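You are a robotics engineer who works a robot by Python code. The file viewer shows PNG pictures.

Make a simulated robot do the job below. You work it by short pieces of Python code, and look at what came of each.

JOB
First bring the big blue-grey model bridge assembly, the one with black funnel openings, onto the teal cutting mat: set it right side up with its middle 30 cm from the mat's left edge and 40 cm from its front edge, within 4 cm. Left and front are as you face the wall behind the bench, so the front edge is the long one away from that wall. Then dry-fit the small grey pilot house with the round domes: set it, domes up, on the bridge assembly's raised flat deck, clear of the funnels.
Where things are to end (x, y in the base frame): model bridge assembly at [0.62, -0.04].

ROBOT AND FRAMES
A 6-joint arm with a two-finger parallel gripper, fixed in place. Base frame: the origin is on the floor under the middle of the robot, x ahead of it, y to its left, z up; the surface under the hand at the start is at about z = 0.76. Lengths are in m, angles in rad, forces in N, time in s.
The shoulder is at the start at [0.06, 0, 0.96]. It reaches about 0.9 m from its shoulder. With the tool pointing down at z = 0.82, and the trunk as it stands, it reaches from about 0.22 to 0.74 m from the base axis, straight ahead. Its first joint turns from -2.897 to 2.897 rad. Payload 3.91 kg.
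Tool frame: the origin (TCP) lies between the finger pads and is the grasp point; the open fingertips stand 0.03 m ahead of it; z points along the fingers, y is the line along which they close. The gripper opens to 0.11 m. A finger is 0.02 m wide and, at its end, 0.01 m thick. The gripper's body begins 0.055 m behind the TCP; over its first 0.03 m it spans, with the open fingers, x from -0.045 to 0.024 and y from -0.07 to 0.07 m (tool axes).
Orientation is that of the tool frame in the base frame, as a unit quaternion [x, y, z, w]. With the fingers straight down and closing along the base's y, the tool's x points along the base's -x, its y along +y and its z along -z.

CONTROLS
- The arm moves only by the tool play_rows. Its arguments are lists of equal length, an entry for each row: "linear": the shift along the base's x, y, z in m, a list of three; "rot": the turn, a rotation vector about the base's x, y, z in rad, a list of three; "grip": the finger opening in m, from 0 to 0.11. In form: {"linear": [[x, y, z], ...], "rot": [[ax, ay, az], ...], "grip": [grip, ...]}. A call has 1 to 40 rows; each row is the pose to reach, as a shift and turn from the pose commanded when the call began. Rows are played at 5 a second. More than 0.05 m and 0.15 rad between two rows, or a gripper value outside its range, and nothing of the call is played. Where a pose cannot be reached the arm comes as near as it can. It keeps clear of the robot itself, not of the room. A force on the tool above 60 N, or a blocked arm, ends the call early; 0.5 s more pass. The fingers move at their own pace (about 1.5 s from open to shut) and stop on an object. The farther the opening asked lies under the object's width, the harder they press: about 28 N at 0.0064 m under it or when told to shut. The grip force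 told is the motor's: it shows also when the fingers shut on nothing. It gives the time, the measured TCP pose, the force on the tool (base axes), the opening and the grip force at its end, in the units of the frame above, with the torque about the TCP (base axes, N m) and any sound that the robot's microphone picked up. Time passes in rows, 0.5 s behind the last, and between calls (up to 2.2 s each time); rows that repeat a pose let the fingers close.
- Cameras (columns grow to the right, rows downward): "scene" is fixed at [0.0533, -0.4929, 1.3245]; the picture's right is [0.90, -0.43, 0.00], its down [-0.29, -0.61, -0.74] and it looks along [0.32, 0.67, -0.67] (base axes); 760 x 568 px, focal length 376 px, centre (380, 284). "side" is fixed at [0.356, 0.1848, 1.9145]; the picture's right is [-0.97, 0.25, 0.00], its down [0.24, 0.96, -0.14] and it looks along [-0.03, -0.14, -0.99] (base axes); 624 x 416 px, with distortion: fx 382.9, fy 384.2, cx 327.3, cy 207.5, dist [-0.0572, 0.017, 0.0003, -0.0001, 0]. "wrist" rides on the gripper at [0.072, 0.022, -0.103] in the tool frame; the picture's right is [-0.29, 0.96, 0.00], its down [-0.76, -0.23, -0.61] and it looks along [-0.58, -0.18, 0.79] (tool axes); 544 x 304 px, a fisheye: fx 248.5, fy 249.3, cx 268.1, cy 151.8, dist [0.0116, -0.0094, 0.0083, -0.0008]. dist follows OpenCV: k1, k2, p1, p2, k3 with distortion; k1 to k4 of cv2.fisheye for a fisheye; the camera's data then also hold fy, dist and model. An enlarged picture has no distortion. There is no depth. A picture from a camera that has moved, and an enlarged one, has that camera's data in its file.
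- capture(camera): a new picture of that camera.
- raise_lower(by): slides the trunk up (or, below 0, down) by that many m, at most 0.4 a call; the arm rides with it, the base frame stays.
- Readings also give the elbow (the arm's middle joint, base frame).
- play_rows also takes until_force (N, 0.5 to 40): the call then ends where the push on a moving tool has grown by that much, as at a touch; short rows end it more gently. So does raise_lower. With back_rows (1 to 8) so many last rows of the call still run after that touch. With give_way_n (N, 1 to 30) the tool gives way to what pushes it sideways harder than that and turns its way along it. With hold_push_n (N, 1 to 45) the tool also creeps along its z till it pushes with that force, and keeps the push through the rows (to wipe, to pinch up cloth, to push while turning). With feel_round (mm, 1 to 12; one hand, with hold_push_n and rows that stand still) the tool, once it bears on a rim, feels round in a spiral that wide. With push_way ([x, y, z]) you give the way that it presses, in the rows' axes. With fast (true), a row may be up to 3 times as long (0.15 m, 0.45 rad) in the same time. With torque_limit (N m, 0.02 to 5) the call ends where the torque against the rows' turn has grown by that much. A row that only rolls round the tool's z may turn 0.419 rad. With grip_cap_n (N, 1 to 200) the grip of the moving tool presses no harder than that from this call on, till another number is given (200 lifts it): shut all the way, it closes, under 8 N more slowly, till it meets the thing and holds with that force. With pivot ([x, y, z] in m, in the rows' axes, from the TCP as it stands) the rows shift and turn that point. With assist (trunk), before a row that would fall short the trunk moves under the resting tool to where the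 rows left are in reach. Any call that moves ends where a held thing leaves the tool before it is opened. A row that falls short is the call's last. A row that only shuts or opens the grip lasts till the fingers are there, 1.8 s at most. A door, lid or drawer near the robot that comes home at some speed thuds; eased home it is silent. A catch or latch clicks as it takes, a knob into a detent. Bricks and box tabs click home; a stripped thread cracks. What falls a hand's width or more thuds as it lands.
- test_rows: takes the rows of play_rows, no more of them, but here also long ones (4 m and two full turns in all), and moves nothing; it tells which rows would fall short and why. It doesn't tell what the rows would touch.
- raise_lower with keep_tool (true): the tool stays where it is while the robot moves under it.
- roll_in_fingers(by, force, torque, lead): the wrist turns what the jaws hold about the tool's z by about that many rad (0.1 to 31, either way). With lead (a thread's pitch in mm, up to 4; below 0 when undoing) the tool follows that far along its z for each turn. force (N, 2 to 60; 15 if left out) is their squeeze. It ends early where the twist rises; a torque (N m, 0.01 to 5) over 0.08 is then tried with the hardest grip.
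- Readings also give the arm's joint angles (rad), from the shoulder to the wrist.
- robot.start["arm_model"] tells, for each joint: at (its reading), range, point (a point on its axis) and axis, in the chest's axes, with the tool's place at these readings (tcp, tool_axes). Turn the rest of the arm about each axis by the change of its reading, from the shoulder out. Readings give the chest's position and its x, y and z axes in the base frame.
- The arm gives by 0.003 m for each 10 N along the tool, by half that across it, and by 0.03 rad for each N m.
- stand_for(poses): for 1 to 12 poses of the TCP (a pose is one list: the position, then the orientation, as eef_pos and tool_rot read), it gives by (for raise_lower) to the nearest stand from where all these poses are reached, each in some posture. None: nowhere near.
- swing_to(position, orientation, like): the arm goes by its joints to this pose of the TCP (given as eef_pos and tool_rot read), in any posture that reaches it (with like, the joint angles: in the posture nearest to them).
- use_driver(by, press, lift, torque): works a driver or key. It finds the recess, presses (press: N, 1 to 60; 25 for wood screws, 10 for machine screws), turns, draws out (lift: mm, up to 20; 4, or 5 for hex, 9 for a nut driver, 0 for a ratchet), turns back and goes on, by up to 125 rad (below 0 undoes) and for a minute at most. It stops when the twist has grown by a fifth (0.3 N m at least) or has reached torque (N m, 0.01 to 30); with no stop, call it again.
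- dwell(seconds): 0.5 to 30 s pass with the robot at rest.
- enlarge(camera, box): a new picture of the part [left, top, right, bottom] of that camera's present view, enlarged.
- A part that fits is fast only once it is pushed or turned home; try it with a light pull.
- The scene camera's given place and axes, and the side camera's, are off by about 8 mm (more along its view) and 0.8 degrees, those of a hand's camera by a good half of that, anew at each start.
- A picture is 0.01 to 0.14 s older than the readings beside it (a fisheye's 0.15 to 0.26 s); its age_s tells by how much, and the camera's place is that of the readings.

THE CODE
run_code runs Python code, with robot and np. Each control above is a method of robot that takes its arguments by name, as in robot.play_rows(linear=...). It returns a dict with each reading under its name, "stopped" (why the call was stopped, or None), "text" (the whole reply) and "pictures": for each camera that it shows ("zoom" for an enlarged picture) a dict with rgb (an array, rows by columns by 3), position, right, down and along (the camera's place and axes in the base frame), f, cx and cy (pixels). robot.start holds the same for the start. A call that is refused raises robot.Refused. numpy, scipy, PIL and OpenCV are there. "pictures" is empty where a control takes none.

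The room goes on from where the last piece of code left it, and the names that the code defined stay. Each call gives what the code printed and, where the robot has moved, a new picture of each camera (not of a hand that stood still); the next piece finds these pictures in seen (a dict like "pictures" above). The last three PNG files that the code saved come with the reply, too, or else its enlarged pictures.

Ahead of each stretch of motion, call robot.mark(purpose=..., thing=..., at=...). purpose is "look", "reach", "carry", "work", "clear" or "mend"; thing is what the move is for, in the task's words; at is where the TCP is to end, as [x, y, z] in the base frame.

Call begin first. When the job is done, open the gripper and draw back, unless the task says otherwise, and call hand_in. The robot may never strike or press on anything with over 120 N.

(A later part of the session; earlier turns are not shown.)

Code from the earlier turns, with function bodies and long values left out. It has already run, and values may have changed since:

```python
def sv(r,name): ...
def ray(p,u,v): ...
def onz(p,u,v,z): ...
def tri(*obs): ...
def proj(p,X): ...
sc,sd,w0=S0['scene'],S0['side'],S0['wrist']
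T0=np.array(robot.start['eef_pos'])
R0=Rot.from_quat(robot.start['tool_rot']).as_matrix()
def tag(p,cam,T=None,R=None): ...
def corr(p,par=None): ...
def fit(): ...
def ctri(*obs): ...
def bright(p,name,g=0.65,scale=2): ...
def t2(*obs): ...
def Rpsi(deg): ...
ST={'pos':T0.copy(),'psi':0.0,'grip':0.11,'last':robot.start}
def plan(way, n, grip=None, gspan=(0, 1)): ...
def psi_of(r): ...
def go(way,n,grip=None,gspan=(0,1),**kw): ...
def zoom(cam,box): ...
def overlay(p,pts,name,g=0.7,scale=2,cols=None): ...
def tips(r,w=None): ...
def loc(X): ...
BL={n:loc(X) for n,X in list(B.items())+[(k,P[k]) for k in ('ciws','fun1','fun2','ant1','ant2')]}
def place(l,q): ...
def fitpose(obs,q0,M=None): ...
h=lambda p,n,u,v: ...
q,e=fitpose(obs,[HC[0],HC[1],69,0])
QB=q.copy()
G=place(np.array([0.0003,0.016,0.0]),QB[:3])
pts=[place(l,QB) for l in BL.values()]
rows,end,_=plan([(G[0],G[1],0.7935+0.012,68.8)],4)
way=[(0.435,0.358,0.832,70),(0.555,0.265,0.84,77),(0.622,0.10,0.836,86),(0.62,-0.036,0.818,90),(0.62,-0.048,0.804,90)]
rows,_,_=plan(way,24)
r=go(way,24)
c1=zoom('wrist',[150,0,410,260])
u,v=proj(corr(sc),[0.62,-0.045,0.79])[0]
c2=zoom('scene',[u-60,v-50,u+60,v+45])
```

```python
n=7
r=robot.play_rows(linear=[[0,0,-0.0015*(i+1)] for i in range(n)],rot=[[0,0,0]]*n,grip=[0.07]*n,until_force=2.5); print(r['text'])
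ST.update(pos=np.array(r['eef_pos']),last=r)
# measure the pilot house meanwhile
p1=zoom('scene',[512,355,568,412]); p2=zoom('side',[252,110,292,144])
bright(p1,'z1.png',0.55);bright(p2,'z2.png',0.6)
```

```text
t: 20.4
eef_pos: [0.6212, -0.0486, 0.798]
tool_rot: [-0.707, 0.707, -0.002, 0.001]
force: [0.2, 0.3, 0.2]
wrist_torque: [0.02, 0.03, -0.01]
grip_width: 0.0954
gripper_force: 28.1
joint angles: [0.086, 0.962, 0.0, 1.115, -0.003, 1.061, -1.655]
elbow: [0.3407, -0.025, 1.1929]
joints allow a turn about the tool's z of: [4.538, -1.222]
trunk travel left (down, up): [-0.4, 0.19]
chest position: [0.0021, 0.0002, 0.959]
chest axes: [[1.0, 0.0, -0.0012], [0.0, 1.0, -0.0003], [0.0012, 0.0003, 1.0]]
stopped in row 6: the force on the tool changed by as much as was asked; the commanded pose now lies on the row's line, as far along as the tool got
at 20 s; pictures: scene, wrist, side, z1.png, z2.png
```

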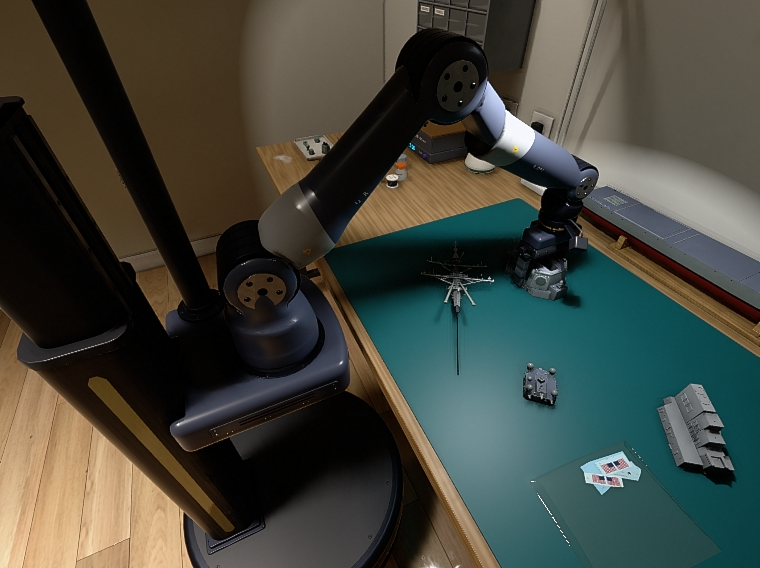

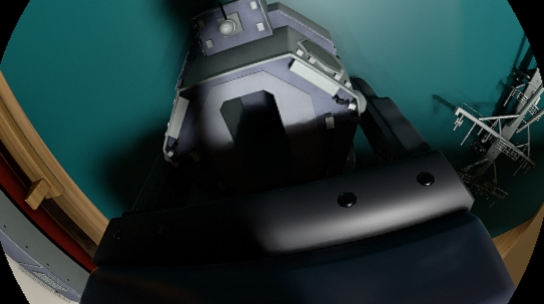

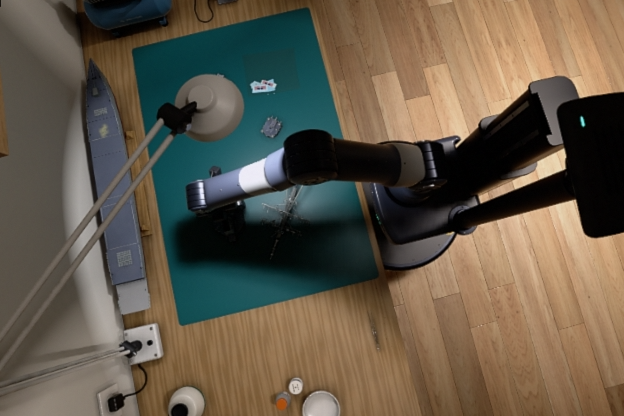

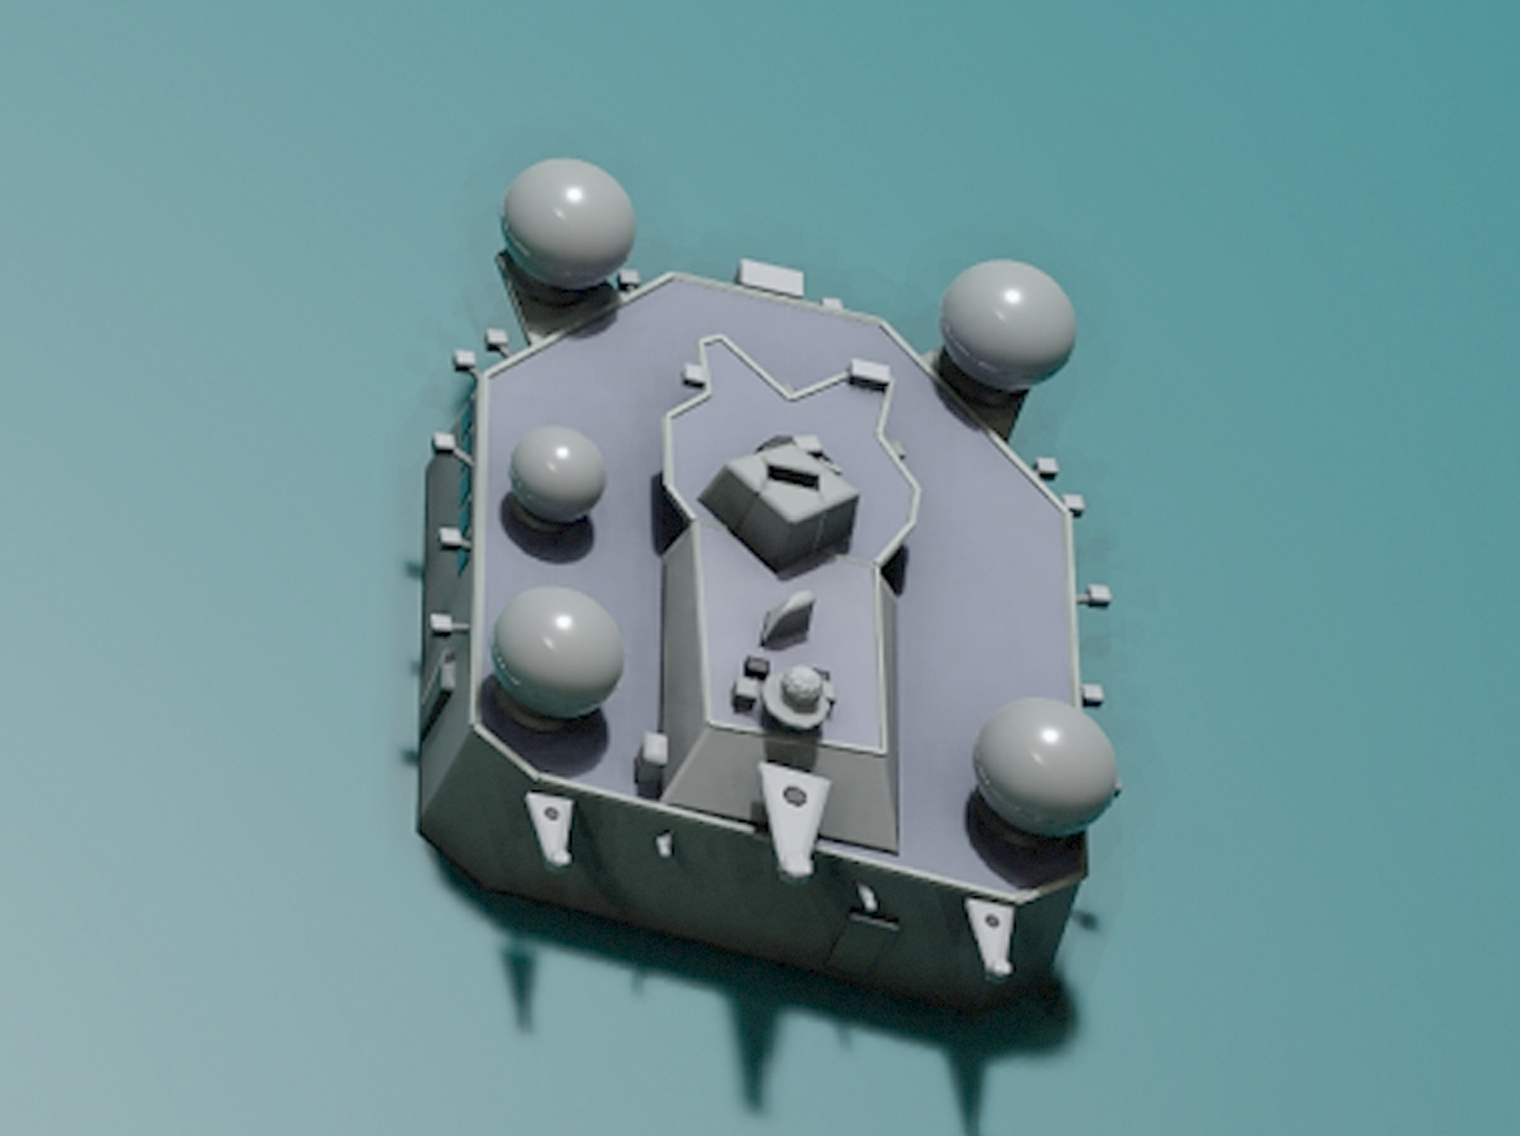

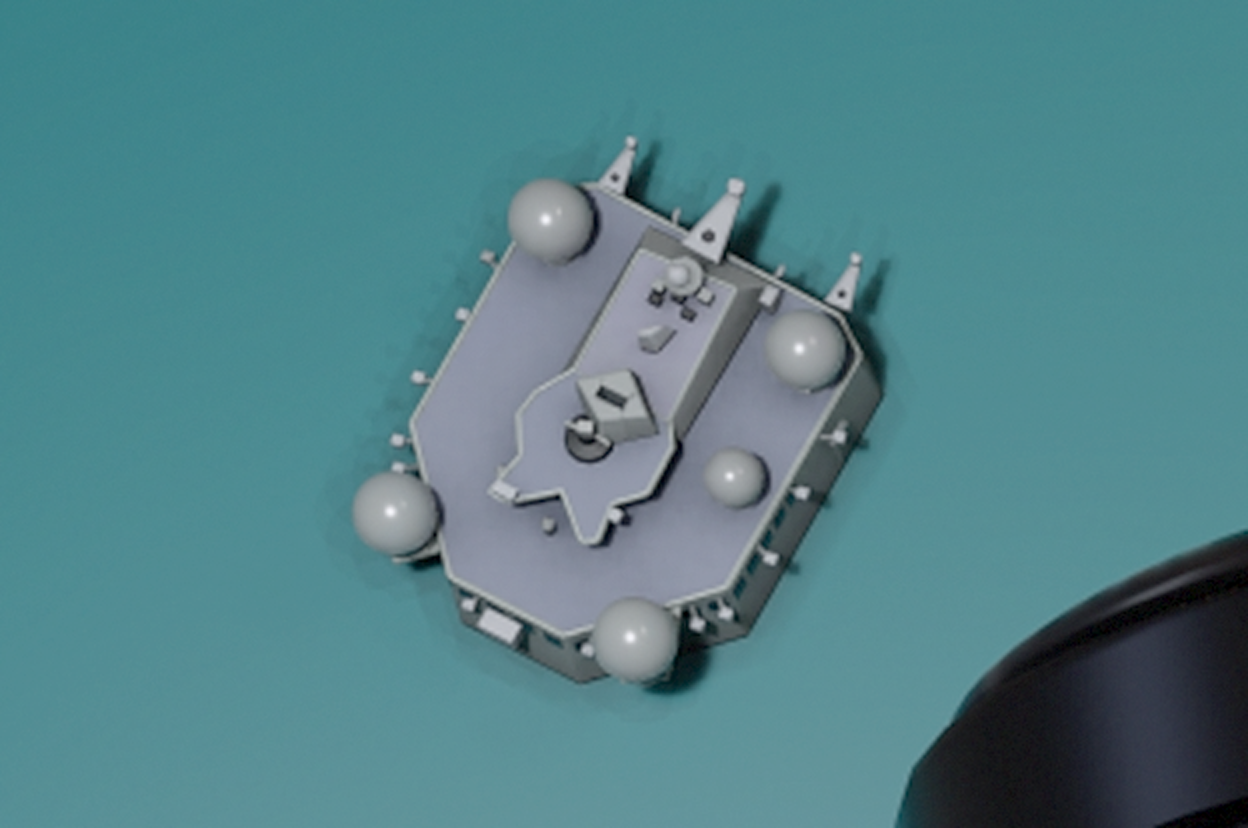

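```python
F2={
'rFL':[(p1,673,273),(p2,567,636)],'rFR':[(p1,881,320),(p2,449,577)],
'rL1':[(p1,480,375),(p2,728,587)],'rR1':[(p1,1068,513),(p2,411,424)],
'rL2':[(p1,473,724),(p2,862,355)],'rAL':[(p1,536,777),(p2,842,315)],'rAR':[(p1,1018,902),(p2,594,185)],
'bL1':[(p1,426,463),(p2,746,637)],'bL2':[(p1,419,830),(p2,885,396)],
'spL':[(p1,560,858),(p2,856,260)],'spM':[(p1,797,866),(p2,736,186)],'spR':[(p1,1000,966),(p2,631,143)],
'lL1':[(p1,443,441),(p2,770,557)],'lL2':[(p1,450,536),(p2,802,492)],'lL3':[(p1,441,622),(p2,839,436)],
'lR1':[(p1,1099,594),(p2,418,377)],'lR2':[(p1,1092,692),(p2,462,314)],
'top':[(p1,793,474),(p2,612,397)],'fbox':[(p1,772,274),(p2,500,626)],
'd1':[(p1,568,224),(p2,635,640)],'d2':[(p1,1008,326),(p2,396,513)],'d3':[(p1,1045,767),(p2,551,220)],'d4':[(p1,558,652),(p2,806,350)],'d5':[(p1,558,474),(p2,735,477)]}
H={}
for n in F2: H[n],e=t2(*F2[n]); print(n,H[n],e)
zm=H['bL2'][2]
for n,(u,v) in {'bFL':(582,683),'bFR':(461,622)}.items(): H[n]=onz(corr(p2),u/2-.25,v/2-.25,zm)
for n,(u,v) in {'bAL':(487,889),'bAR':(985,1010)}.items(): H[n]=onz(corr(p1),u/2-.25,v/2-.25,zm)
aft=(H['rAL']+H['rAR'])/2-(H['rFL']+H['rFR'])/2; aft[2]=0; aft/=np.linalg.norm(aft)
la2=np.array([aft[1],-aft[0],0]); PC=np.mean([H[k] for k in('rAL','rAR','rFL','rFR')],0)
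print(PC,np.degrees(np.arctan2(aft[1],aft[0])),zm)
for n,X in H.items():
    d=X-PC; print(n,np.round([d@la2*1e3,d@aft*1e3,(X[2]-zm)*1e3],1))
```

```text
rFL [ 0.442  -0.2416  0.7768] [0.0001, 0.0001]
rFR [ 0.4549 -0.2529  0.7766] [0.0001, 0.0001]
rL1 [ 0.4203 -0.2428  0.7768] [0.0002, 0.0002]
rR1 [ 0.4553 -0.2742  0.7764] [0.0001, 0.0001]
rL2 [ 0.3968 -0.269   0.777 ] [0.0001, 0.0001]
rAL [ 0.3981 -0.2749  0.7768] [0.0001, 0.0001]
rAR [ 0.4254 -0.3     0.7764] [0.0001, 0.0001]
bL1 [ 0.4204 -0.2413  0.7617] [0.0002, 0.0002]
bL2 [ 0.3957 -0.269   0.7617] [0.0, 0.0]
spL [ 0.3947 -0.2816  0.7771] [0.0001, 0.0001]
spM [ 0.4072 -0.2924  0.7833] [0.0002, 0.0002]
spR [ 0.4194 -0.304   0.7772] [0.0001, 0.0001]
lL1 [ 0.4142 -0.246   0.7752] [0.0003, 0.0003]
lL2 [ 0.4083 -0.2535  0.7752] [0.0002, 0.0002]
lL3 [ 0.4021 -0.2597  0.7753] [0.0002, 0.0002]
lR1 [ 0.4531 -0.2807  0.7749] [0.0002, 0.0002]
lR2 [ 0.4457 -0.2876  0.7751] [0.0002, 0.0002]
top [ 0.4285 -0.2665  0.7889] [0.0001, 0.0001]
fbox [ 0.45   -0.2451  0.7762] [0.0, 0.0]
d1 [ 0.4331 -0.2367  0.7829] [0.0001, 0.0001]
d2 [ 0.4591 -0.2605  0.7829] [0.0, 0.0]
d3 [ 0.4313 -0.2939  0.7831] [0.0001, 0.0001]
d4 [ 0.4034 -0.269   0.7831] [0.0, 0.0]
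d5 [ 0.416  -0.2552  0.7816] [0.0, 0.0]
[ 0.4301 -0.2674  0.7766] -132.3898675873217 0.7616986032688143
rFL [  8.6 -27.   15.1]
rFR [ -8.6 -27.4  14.9]
rL1 [ 23.8 -11.5  15.1]
rR1 [-23.2 -11.9  14.7]
rL2 [23.5 23.7 15.3]
rAL [18.5 27.1 15.1]
rAR [-18.5  27.3  14.7]
bL1 [ 24.7 -12.7   0. ]
bL2 [24.3 24.3  0. ]
spL [16.5 34.4 15.4]
spM [ 0.  34.  21.6]
spR [-16.8  34.2  15.5]
lL1 [26.1 -5.1 13.5]
lL2 [25.4  4.4 13.5]
lL3 [25.8 13.2 13.6]
lR1 [-26.   -5.7  13.2]
lR2 [-25.2   4.4  13.4]
top [ 1.8  0.4 27.2]
fbox [  0.3 -29.9  14.5]
d1 [ 18.5 -24.7  21.2]
d2 [-16.9 -24.7  21.2]
d3 [-18.8  18.7  21.4]
d4 [18.5 19.2 21.4]
d5 [18.5  0.5 19.9]
bFL [  8.8 -28.2   0. ]
bFR [ -9.1 -28.6   0. ]
bAL [18.8 28.4  0. ]
bAR [-19.9  27.9   0. ]
at 20 s; pictures: none, as the robot has not moved
```

```python
def locH(X): d=X-PC; return np.array([d@la2,d@aft,X[2]-zm])
HL={n:locH(X) for n,X in H.items()}
ST['pos']=np.array([0.6205,-0.048,0.798]); ST['psi']=90; ST['grip']=0.11
robot.mark(purpose='clear',thing='model bridge assembly',at=[0.62,-0.053,0.872])
rows,end,_=plan([(0.62,-0.053,0.872,90)],6)
rows['linear']=[[0,0,0]]+rows['linear']; rows['rot']=[[0,0,0]]+rows['rot']; rows['grip']=[0.11]+rows['grip']
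r=robot.play_rows(**rows); print(r['text'])
ST.update(pos=end[:3].copy(),last=r)
c1=zoom('wrist',[180,0,370,190]); c2=zoom('scene',[500,235,590,310])
QB=np.array([0.6212,-0.0486-0.016,90,0.0027])
pts=[place(l,QB) for l in BL.values()]
overlay(c1,pts,'z1.png',g=0.55);overlay(c2,pts,'z2.png',g=0.55)
```

```text
max step 0.0185 0.0
t: 22.4
eef_pos: [0.6194, -0.053, 0.8735]
tool_rot: [-0.707, 0.707, -0.002, 0.0]
force: [0.9, 0.8, 0.4]
wrist_torque: [-0.01, -0.01, -0.03]
grip_width: 0.1101
gripper_force: 0.1
joint angles: [0.094, 0.853, 0.0, 1.063, -0.003, 1.22, -1.663]
elbow: [0.3129, -0.0244, 1.2235]
joints allow a turn about the tool's z of: [4.538, -1.222]
trunk travel left (down, up): [-0.4, 0.19]
chest position: [0.002, 0.0002, 0.959]
chest axes: [[1.0, 0.0, -0.0011], [0.0, 1.0, -0.0003], [0.0011, 0.0003, 1.0]]
at 22 s; pictures: scene, wrist, side, z1.png, z2.png
```

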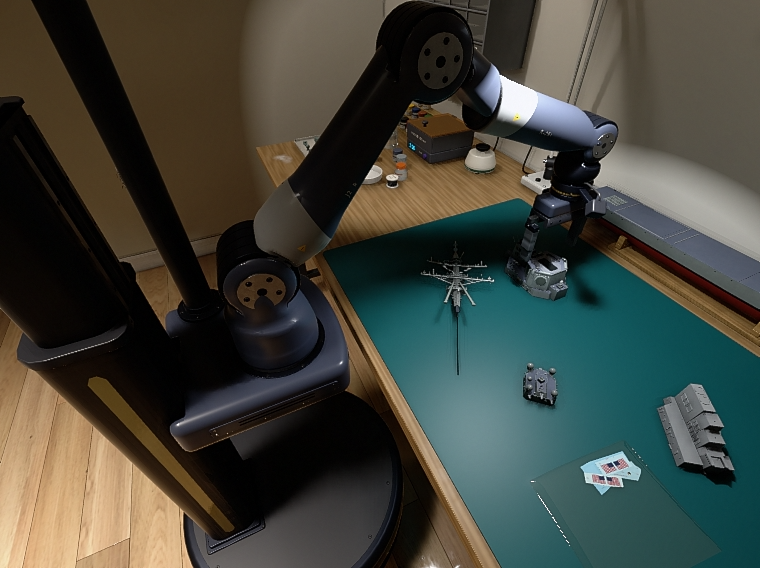

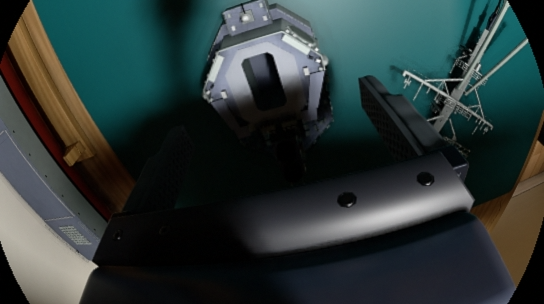

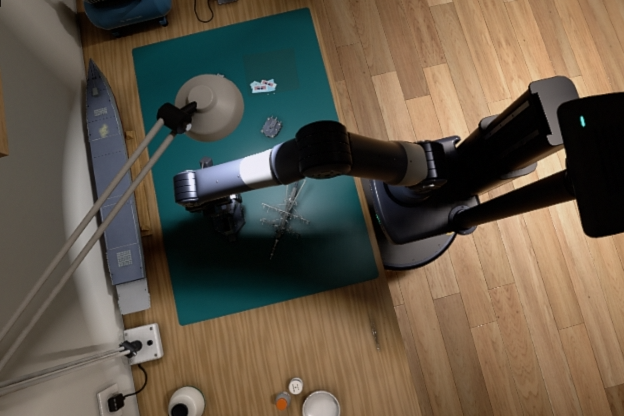

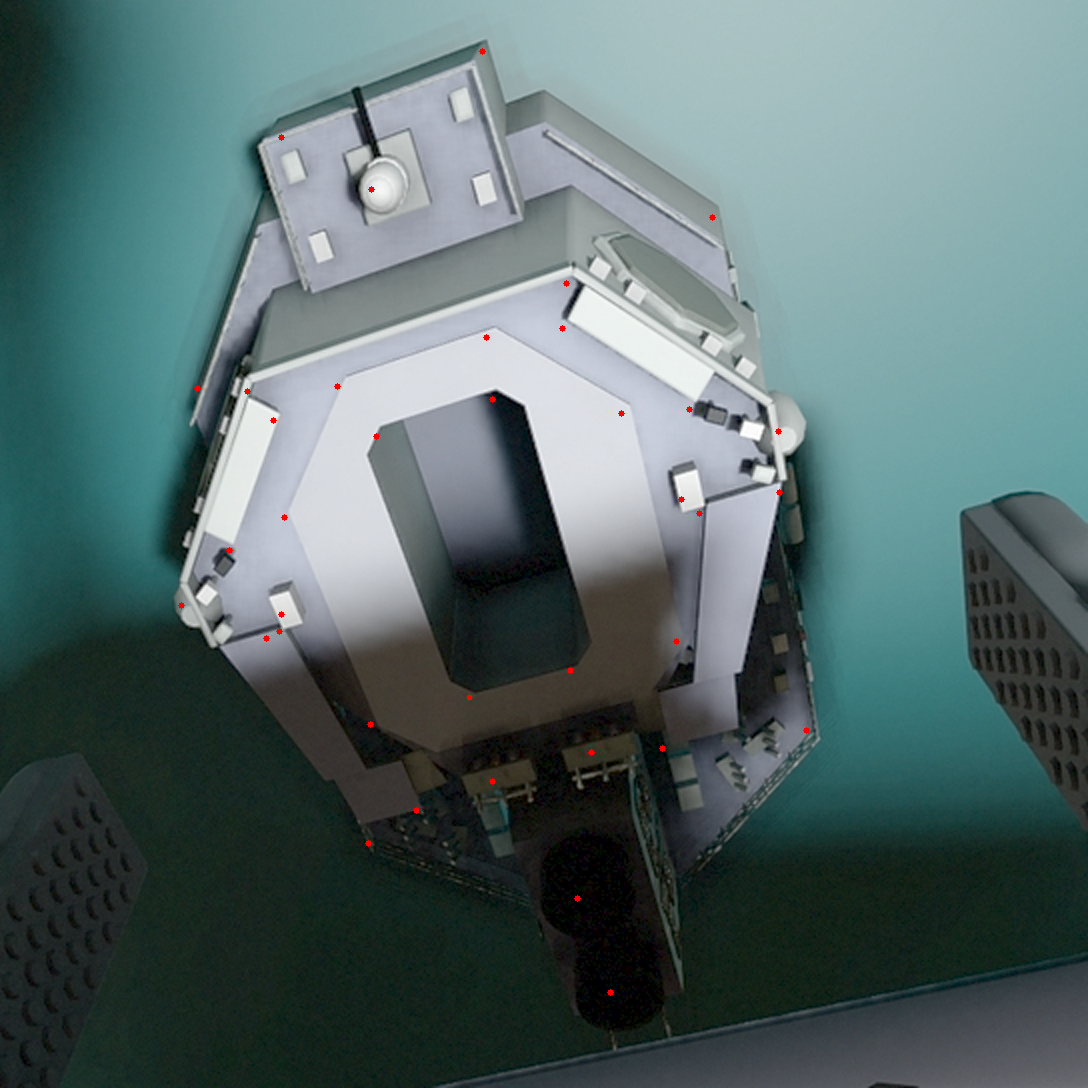

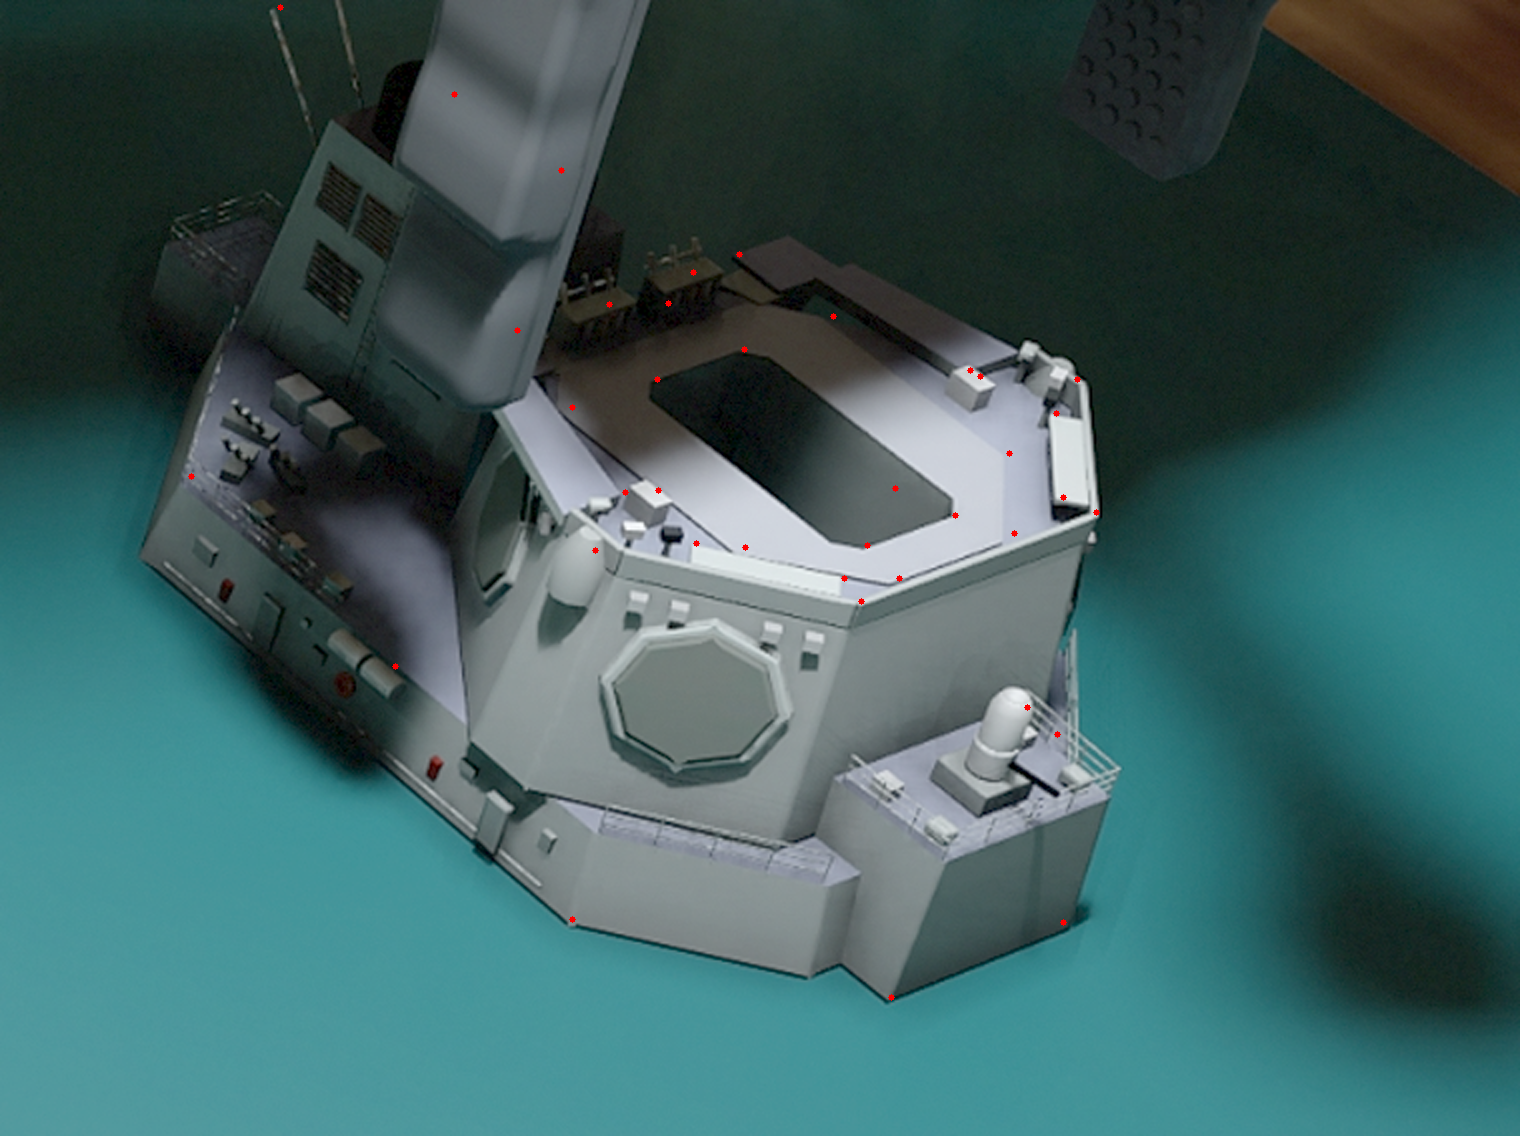

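```python
bw,bs=c1,c2
G2=PC+0.003*aft
robot.mark(purpose='reach',thing='pilot house',at=[G2[0],G2[1],0.798])
way=[(0.52,-0.175,0.874,66),(G2[0]+0.004,G2[1]+0.004,0.835,48.2),(G2[0],G2[1],0.815,47.6),(G2[0],G2[1],0.798,47.6)]
rows,_,_=plan(way,18,grip=0.076,gspan=(0.2,0.7)); print(robot.test_rows(**rows)['text'])
r=go(way,18,grip=0.076,gspan=(0.2,0.7))
c1=zoom('wrist',[190,30,370,210]); c2=zoom('scene',[505,345,585,415])
QH=np.array([PC[0],PC[1],np.degrees(np.arctan2(aft[1],aft[0])),zm])
pts=[place(l,QH) for l in HL.values()]+tips(r)
overlay(c1,pts,'z1.png',g=0.55);overlay(c2,pts,'z2.png',g=0.55)
bsd=zoom('side',[195,175,260,245]); overlay(bsd,[place(l,QB) for l in BL.values()],'z3.png')
```

```text
max step 0.032 0.079
every row is in reach
max step 0.032 0.079
t: 26.3
eef_pos: [0.4246, -0.2686, 0.7984]
tool_rot: [-0.403, 0.915, -0.001, 0.001]
force: [-0.3, 0.7, 0.1]
wrist_torque: [0.01, -0.03, -0.01]
grip_width: 0.0764
gripper_force: 0.1
joint angles: [0.635, 0.738, 0.0, 1.559, 0.0, 0.843, -1.466]
elbow: [0.2377, -0.1342, 1.2499]
joints allow a turn about the tool's z of: [4.363, -1.396]
trunk travel left (down, up): [-0.4, 0.19]
chest position: [0.0, 0.0003, 0.961]
chest axes: [[1.0, 0.0, -0.0007], [0.0, 1.0, 0.0003], [0.0007, -0.0003, 1.0]]
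at 26 s; pictures: scene, wrist, side, z1.png, z2.png, z3.png
```

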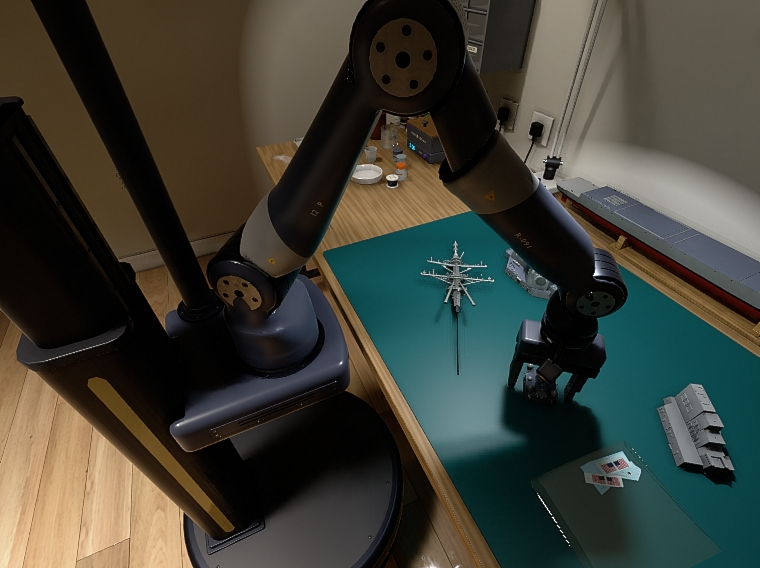

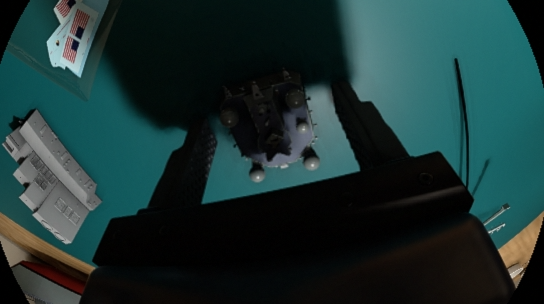

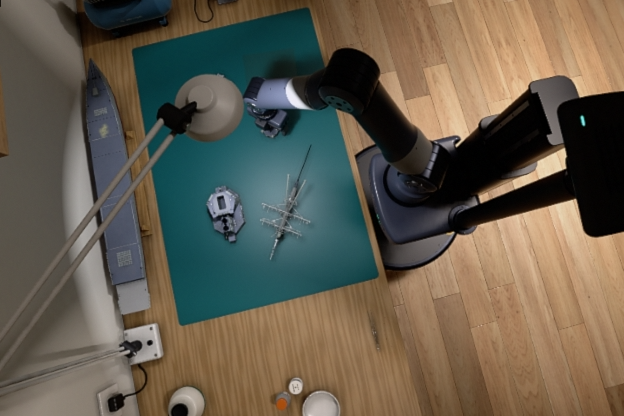

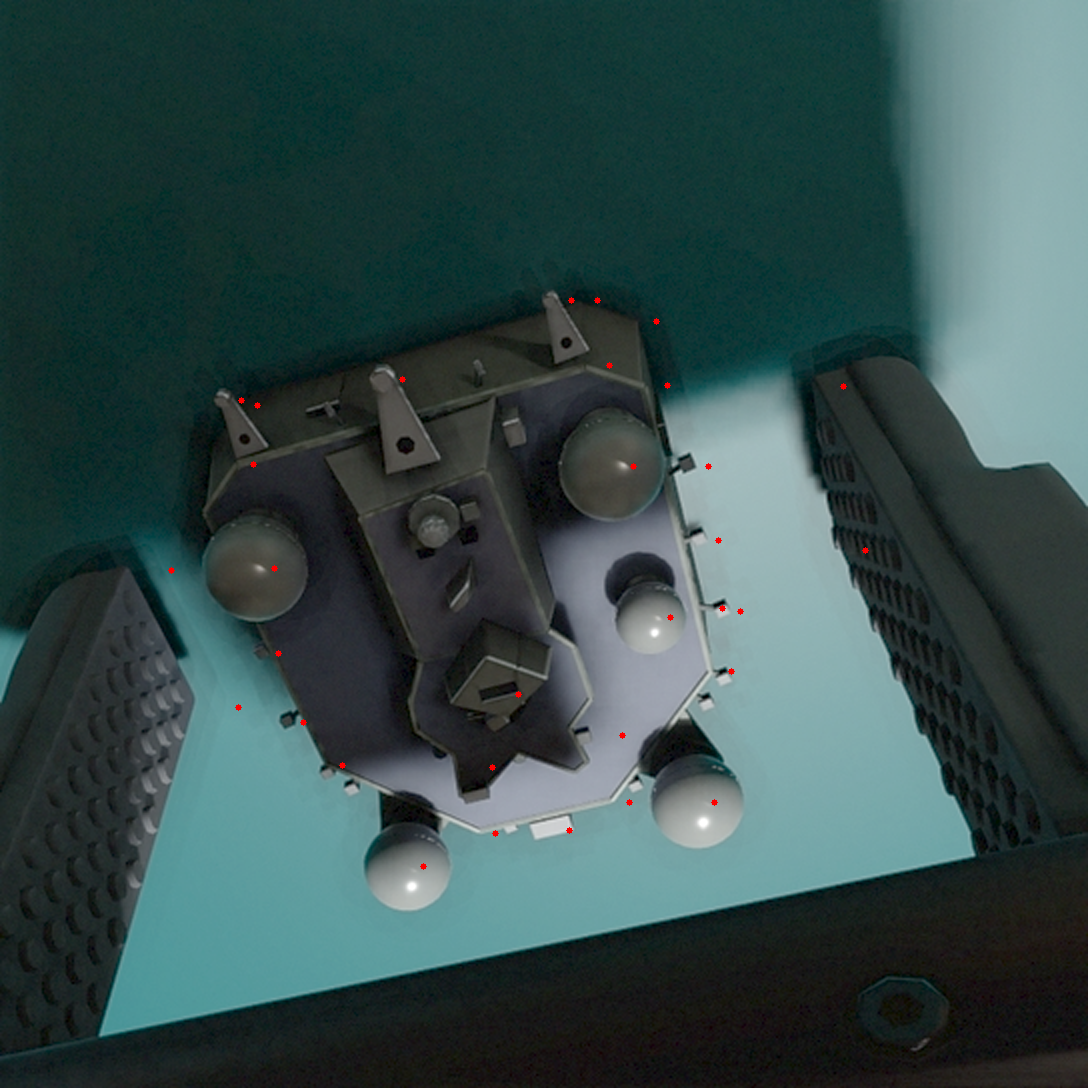

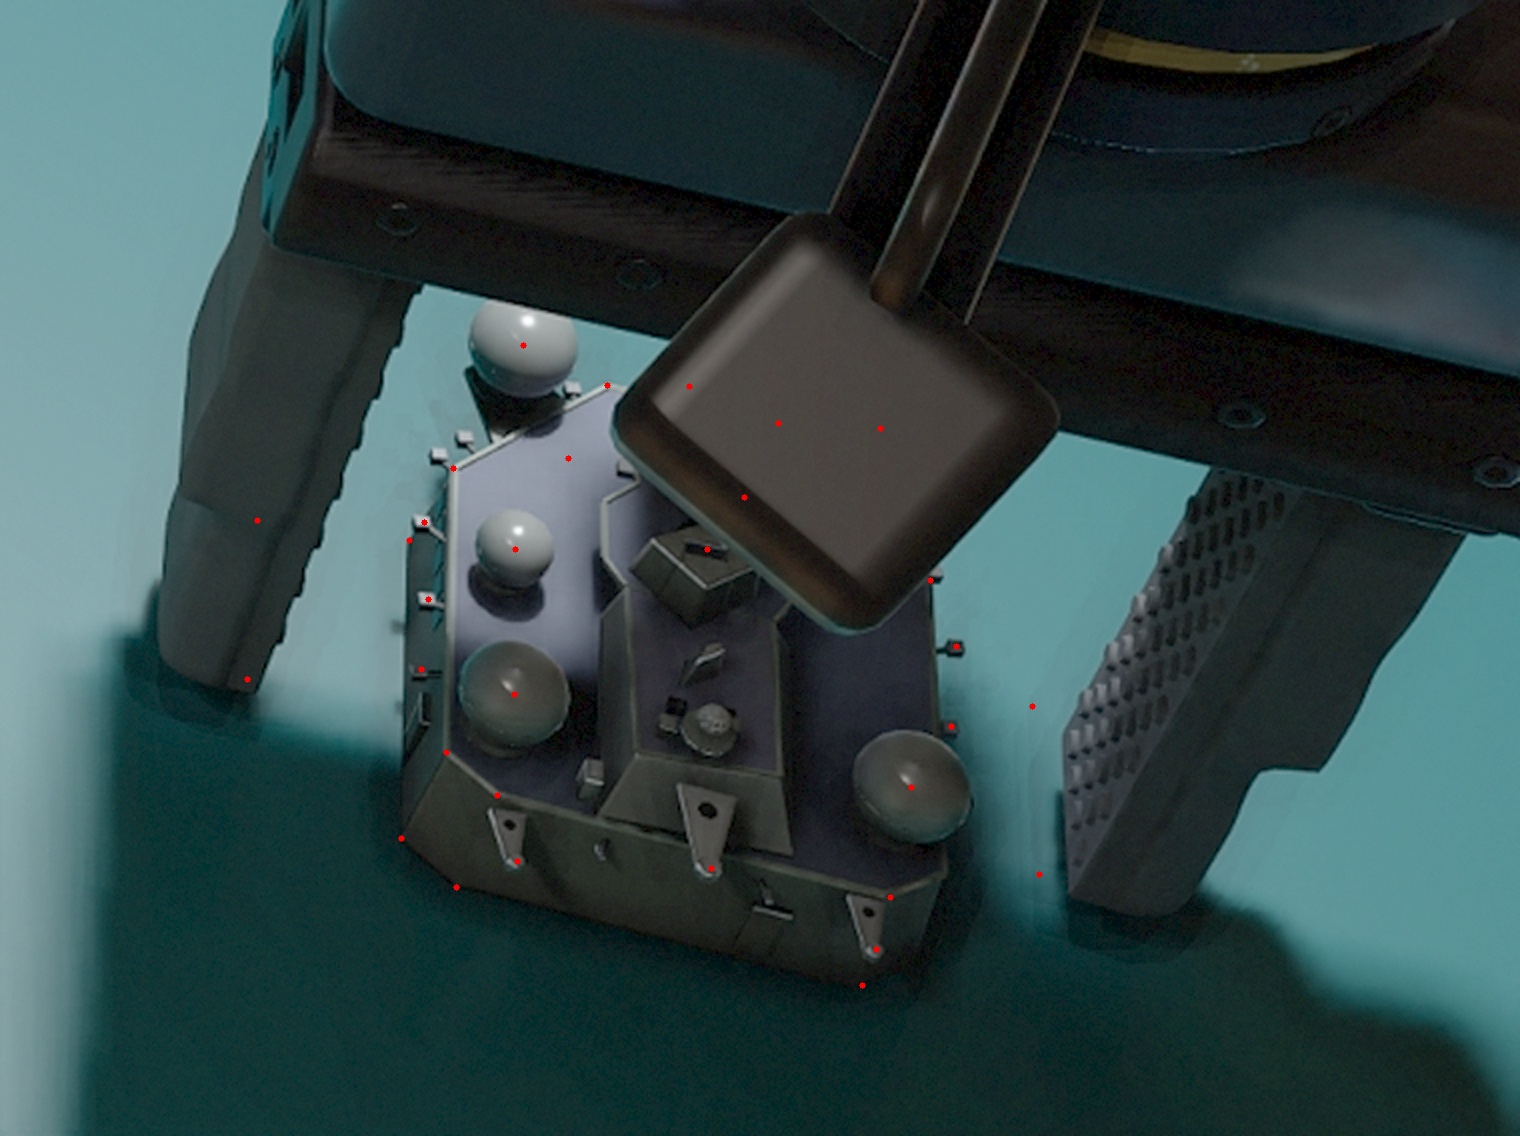

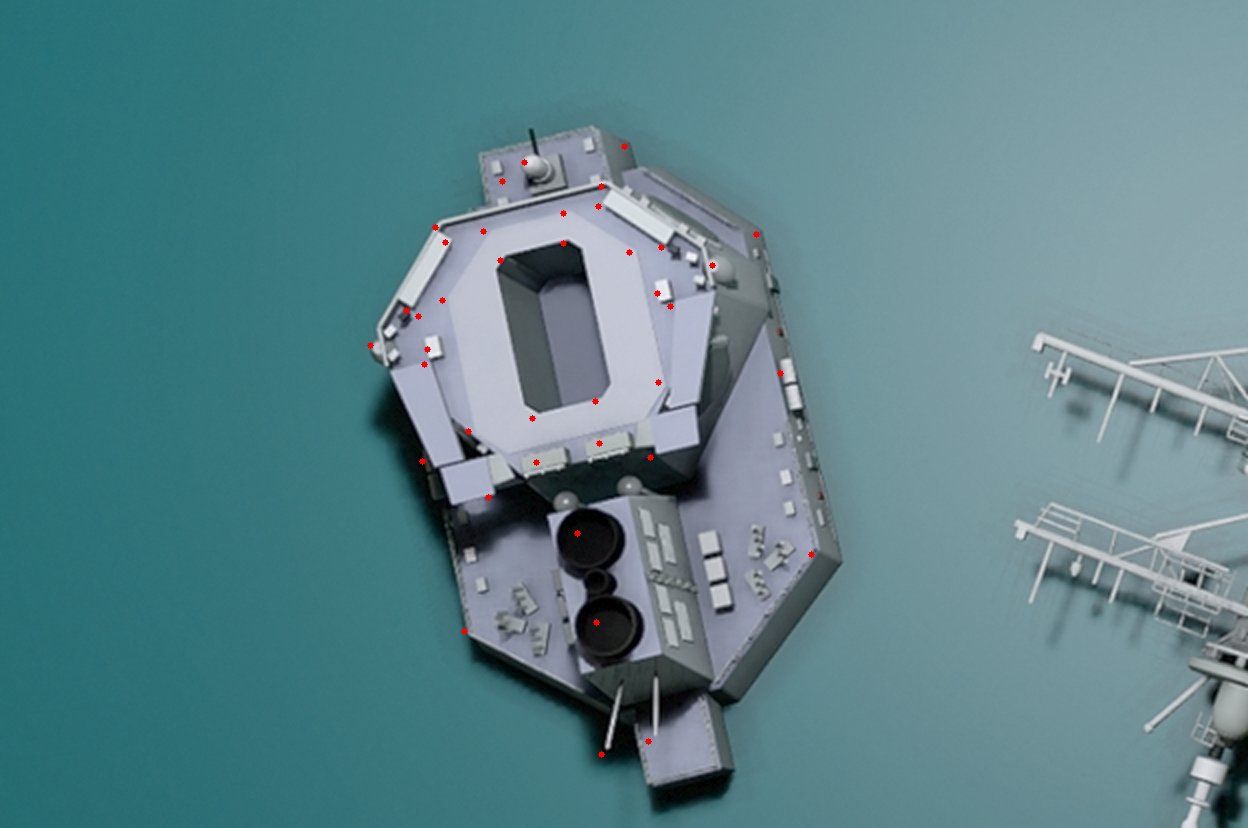

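```python
rc=robot.capture(camera='wrist'); print(rc['text'], rc.keys())
pw=rc['pictures']['wrist']; print(pw['position'],c1['position'],seen['wrist']['position'])
c1=zoom('wrist',[190,30,370,210]); c2=zoom('scene',[505,345,585,415]); print(c1['position'])
overlay(c1,pts,'z1.png',g=0.55)
obs=[h(bsd,'hole_fL',569,240),h(bsd,'hole_fR',506,257),h(bsd,'hole_aL',602,398),h(bsd,'hole_aR',539,413),h(bsd,'boxL',664,290),h(bsd,'boxR',433,347),h(bsd,'ant2',608,749),h(bsd,'ant1',656,738),
 h(bs,'noseL',888,1001),h(bs,'noseR',1070,928),h(bs,'baseL',570,925),h(bs,'boxL',648,491),h(bs,'boxR',970,375),h(bs,'hole_fL',859,551),h(bs,'hole_fR',951,518),h(bs,'hole_aL',650,381),h(bs,'hole_aR',739,350),h(bs,'ant1',273,10)]
obw=[h(bw,'hole_fL',496,389),h(bw,'hole_fR',381,427),h(bw,'hole_aL',578,666),h(bw,'hole_aR',475,692),h(bw,'boxL',689,487),h(bw,'boxR',286,608),h(bw,'noseL',486,40),h(bw,'baseL',717,206),h(bw,'padL_ff',496,327),h(bw,'padR_ff',344,378),h(bw,'padL_f',630,403),h(bw,'padR_f',289,512)]
print(fitpose(obs,QB)); print(fitpose(obw,QB)); QB2,e=fitpose(obs+obw,QB); print(QB2)
```

```text
taken dict_keys(['stopped', 'text', 'taken', 'pictures'])
[ 0.3617 -0.3103  0.9016] [ 0.3617 -0.3103  0.9016] [ 0.3617 -0.3103  0.9016]
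[ 0.3617 -0.3103  0.9016]
(array([ 0.6196, -0.0651, 90.3109,  0.0031]), array([-0.5, -0.2, -0.5, -0.2, -0.4, -0.5, -0.4,  0.4, -0.9, -0.6, -0.2,
       -0.7,  0.7,  0.1, -0.1, -0.8, -0.1, -0.4, -5.7, -1.6, -0.7, -1.1,
        2.5,  1.3,  2. ,  1.6,  1.5, -1.4, -0.5, -0.4,  0.7,  0.6, -0.9,
        1. , -0.7,  0.3]))
(array([ 0.6198, -0.0656, 90.3513,  0.0036]), array([ 1.1,  0.3,  0.2,  0.4, -0.1, -1.2,  0.5, -0.1,  0.3,  1.3,  0.4,
        0.3, -0. ,  0. ,  1.1,  0.2, -1.7, -0.3, -1. , -0.3, -0.6, -0.1,
        0.3, -0.7]))
[ 0.6198 -0.0653 90.3706  0.003 ]
at 26 s; pictures: z1.png
```

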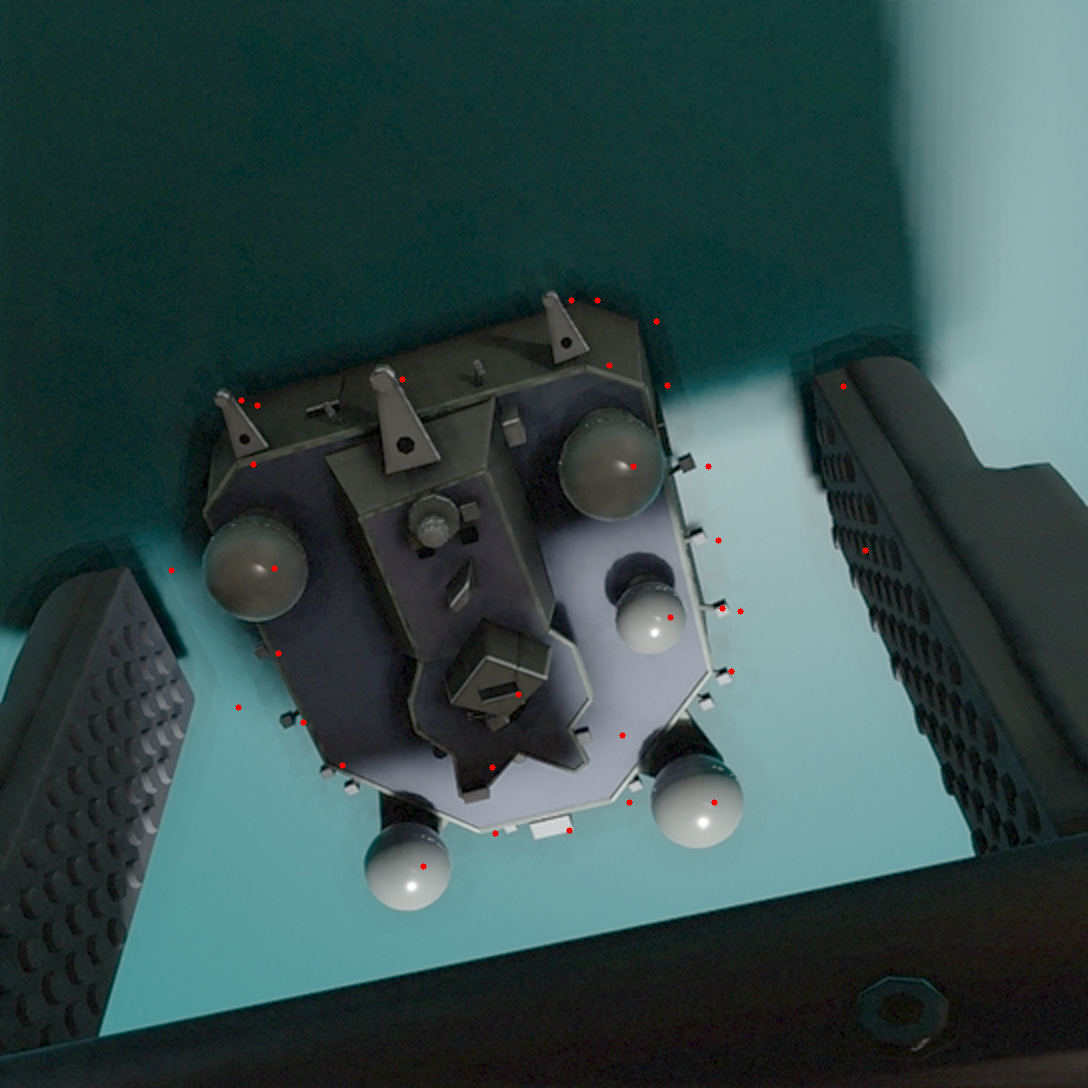

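```python
Rc0=R0.T@np.stack([w0['right'],w0['down'],w0['along']],1); tc0=R0.T@(w0['position']-T0); print(tc0)
def toolpose(p):
    R=np.stack([p['right'],p['down'],p['along']],1)@Rc0.T
    return p['position']-R@tc0,R
for p in (bw,c1): 
    T,R=toolpose(p); print(T,p['T'],np.degrees(np.arctan2(-R[1,0],-R[0,0])),R[:,2])
obh=[h(c1,'d1',697,801),h(c1,'d2',408,867),h(c1,'d3',256,568),h(c1,'d4',611,465),h(c1,'d5',650,618),h(c1,'spL',550,298),h(c1,'spM',383,377),h(c1,'spR',223,397),h(c1,'lL1',721,608),h(c1,'lL2',697,536),h(c1,'lL3',686,463),h(c1,'lR1',288,720),h(c1,'top',499,691),h(c1,'fbox',550,828),h(c1,'rFL',612,799),h(c1,'rFR',478,831),h(c1,'rL1',710,671),h(c1,'rAL',587,366),h(c1,'rAR',236,464)]
qh,e=fitpose(obh,QH,HL);print(qh,QH,e)
T,R=toolpose(c1); print('centre in tool',R.T@(np.array([qh[0],qh[1],qh[3]])-T))
for (u,v) in [(127,567),(195,700),(815,376),(833,533)]:
    o,d=ray(corr(c1),u/2-.25,v/2-.25); o=R.T@(o-T); d=R.T@d; print(o+d*(0.03-o[2])/d[2])
```

```text
[ 0.0707  0.0219 -0.1023]
[ 0.6189 -0.0558  0.8729] [ 0.6194 -0.053   0.8735] 90.01986442397484 [ 0.0034 -0.0017 -0.9999]
[ 0.4257 -0.273   0.7993] [ 0.4246 -0.2686  0.7984] 47.61492299270975 [ 0.0012 -0.0016 -1.    ]
[   0.4313   -0.269  -132.4232    0.761 ] [   0.4301   -0.2674 -132.3899    0.7617] [-0.8 -0.8 -0.6 -1.8 -0.4 -1.   0.4  0.2 -0.  -1.1 -0.3  1.  -1.   0.5
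 -0.4  1.   0.1  0.9  0.8  1.3  0.7  0.9 -0.8  0.1 -0.   0.6  1.  -0.
  0.1  0.2  0.4 -0.2  1.3 -0.9  0.3 -0.6 -0.4 -0.7]
centre in tool [-0.0068 -0.0014  0.0382]
[ 0.0097 -0.0387  0.03  ]
[-0.0095 -0.0388  0.03  ]
[0.0097 0.0391 0.03  ]
[-0.009   0.0386  0.03  ]
at 26 s; pictures: none, as the robot has not moved
```

```python
ST['pos']=np.array([0.425,-0.2717,0.7995])
dv=R@np.array([-0.0033,-0.0014,0.0008])
robot.mark(purpose='reach',thing='pilot house',at=(ST['pos']+dv).tolist())
r=robot.play_rows(linear=[(dv*0.6).tolist(),dv.tolist(),dv.tolist()],rot=[[0,0,0]]*3,grip=[0.071,0.066,0.044]); print(r['text'])
ST.update(pos=ST['pos']+dv,grip=0.044,last=r)
c1=zoom('wrist',[190,30,370,210]); c2=zoom('scene',[505,345,585,415])
overlay(c1,[],'z1.png',g=0.55);overlay(c2,[],'z2.png',g=0.55,scale=1)
```

```text
t: 27.5
eef_pos: [0.4296, -0.2686, 0.7977]
tool_rot: [-0.403, 0.915, 0.0, -0.002]
force: [-0.1, 1.0, 1.0]
wrist_torque: [0.03, 0.03, 0.01]
grip_width: 0.0475
gripper_force: 12.7
joint angles: [0.627, 0.745, 0.0, 1.55, -0.002, 0.848, -1.457]
elbow: [0.2424, -0.1334, 1.2454]
joints allow a turn about the tool's z of: [4.363, -1.571]
trunk travel left (down, up): [-0.4, 0.19]
chest position: [0.0, 0.0003, 0.961]
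chest axes: [[1.0, 0.0, -0.0007], [0.0, 1.0, 0.0002], [0.0007, -0.0002, 1.0]]
at 28 s; pictures: scene, wrist, side, z1.png, z2.png
```

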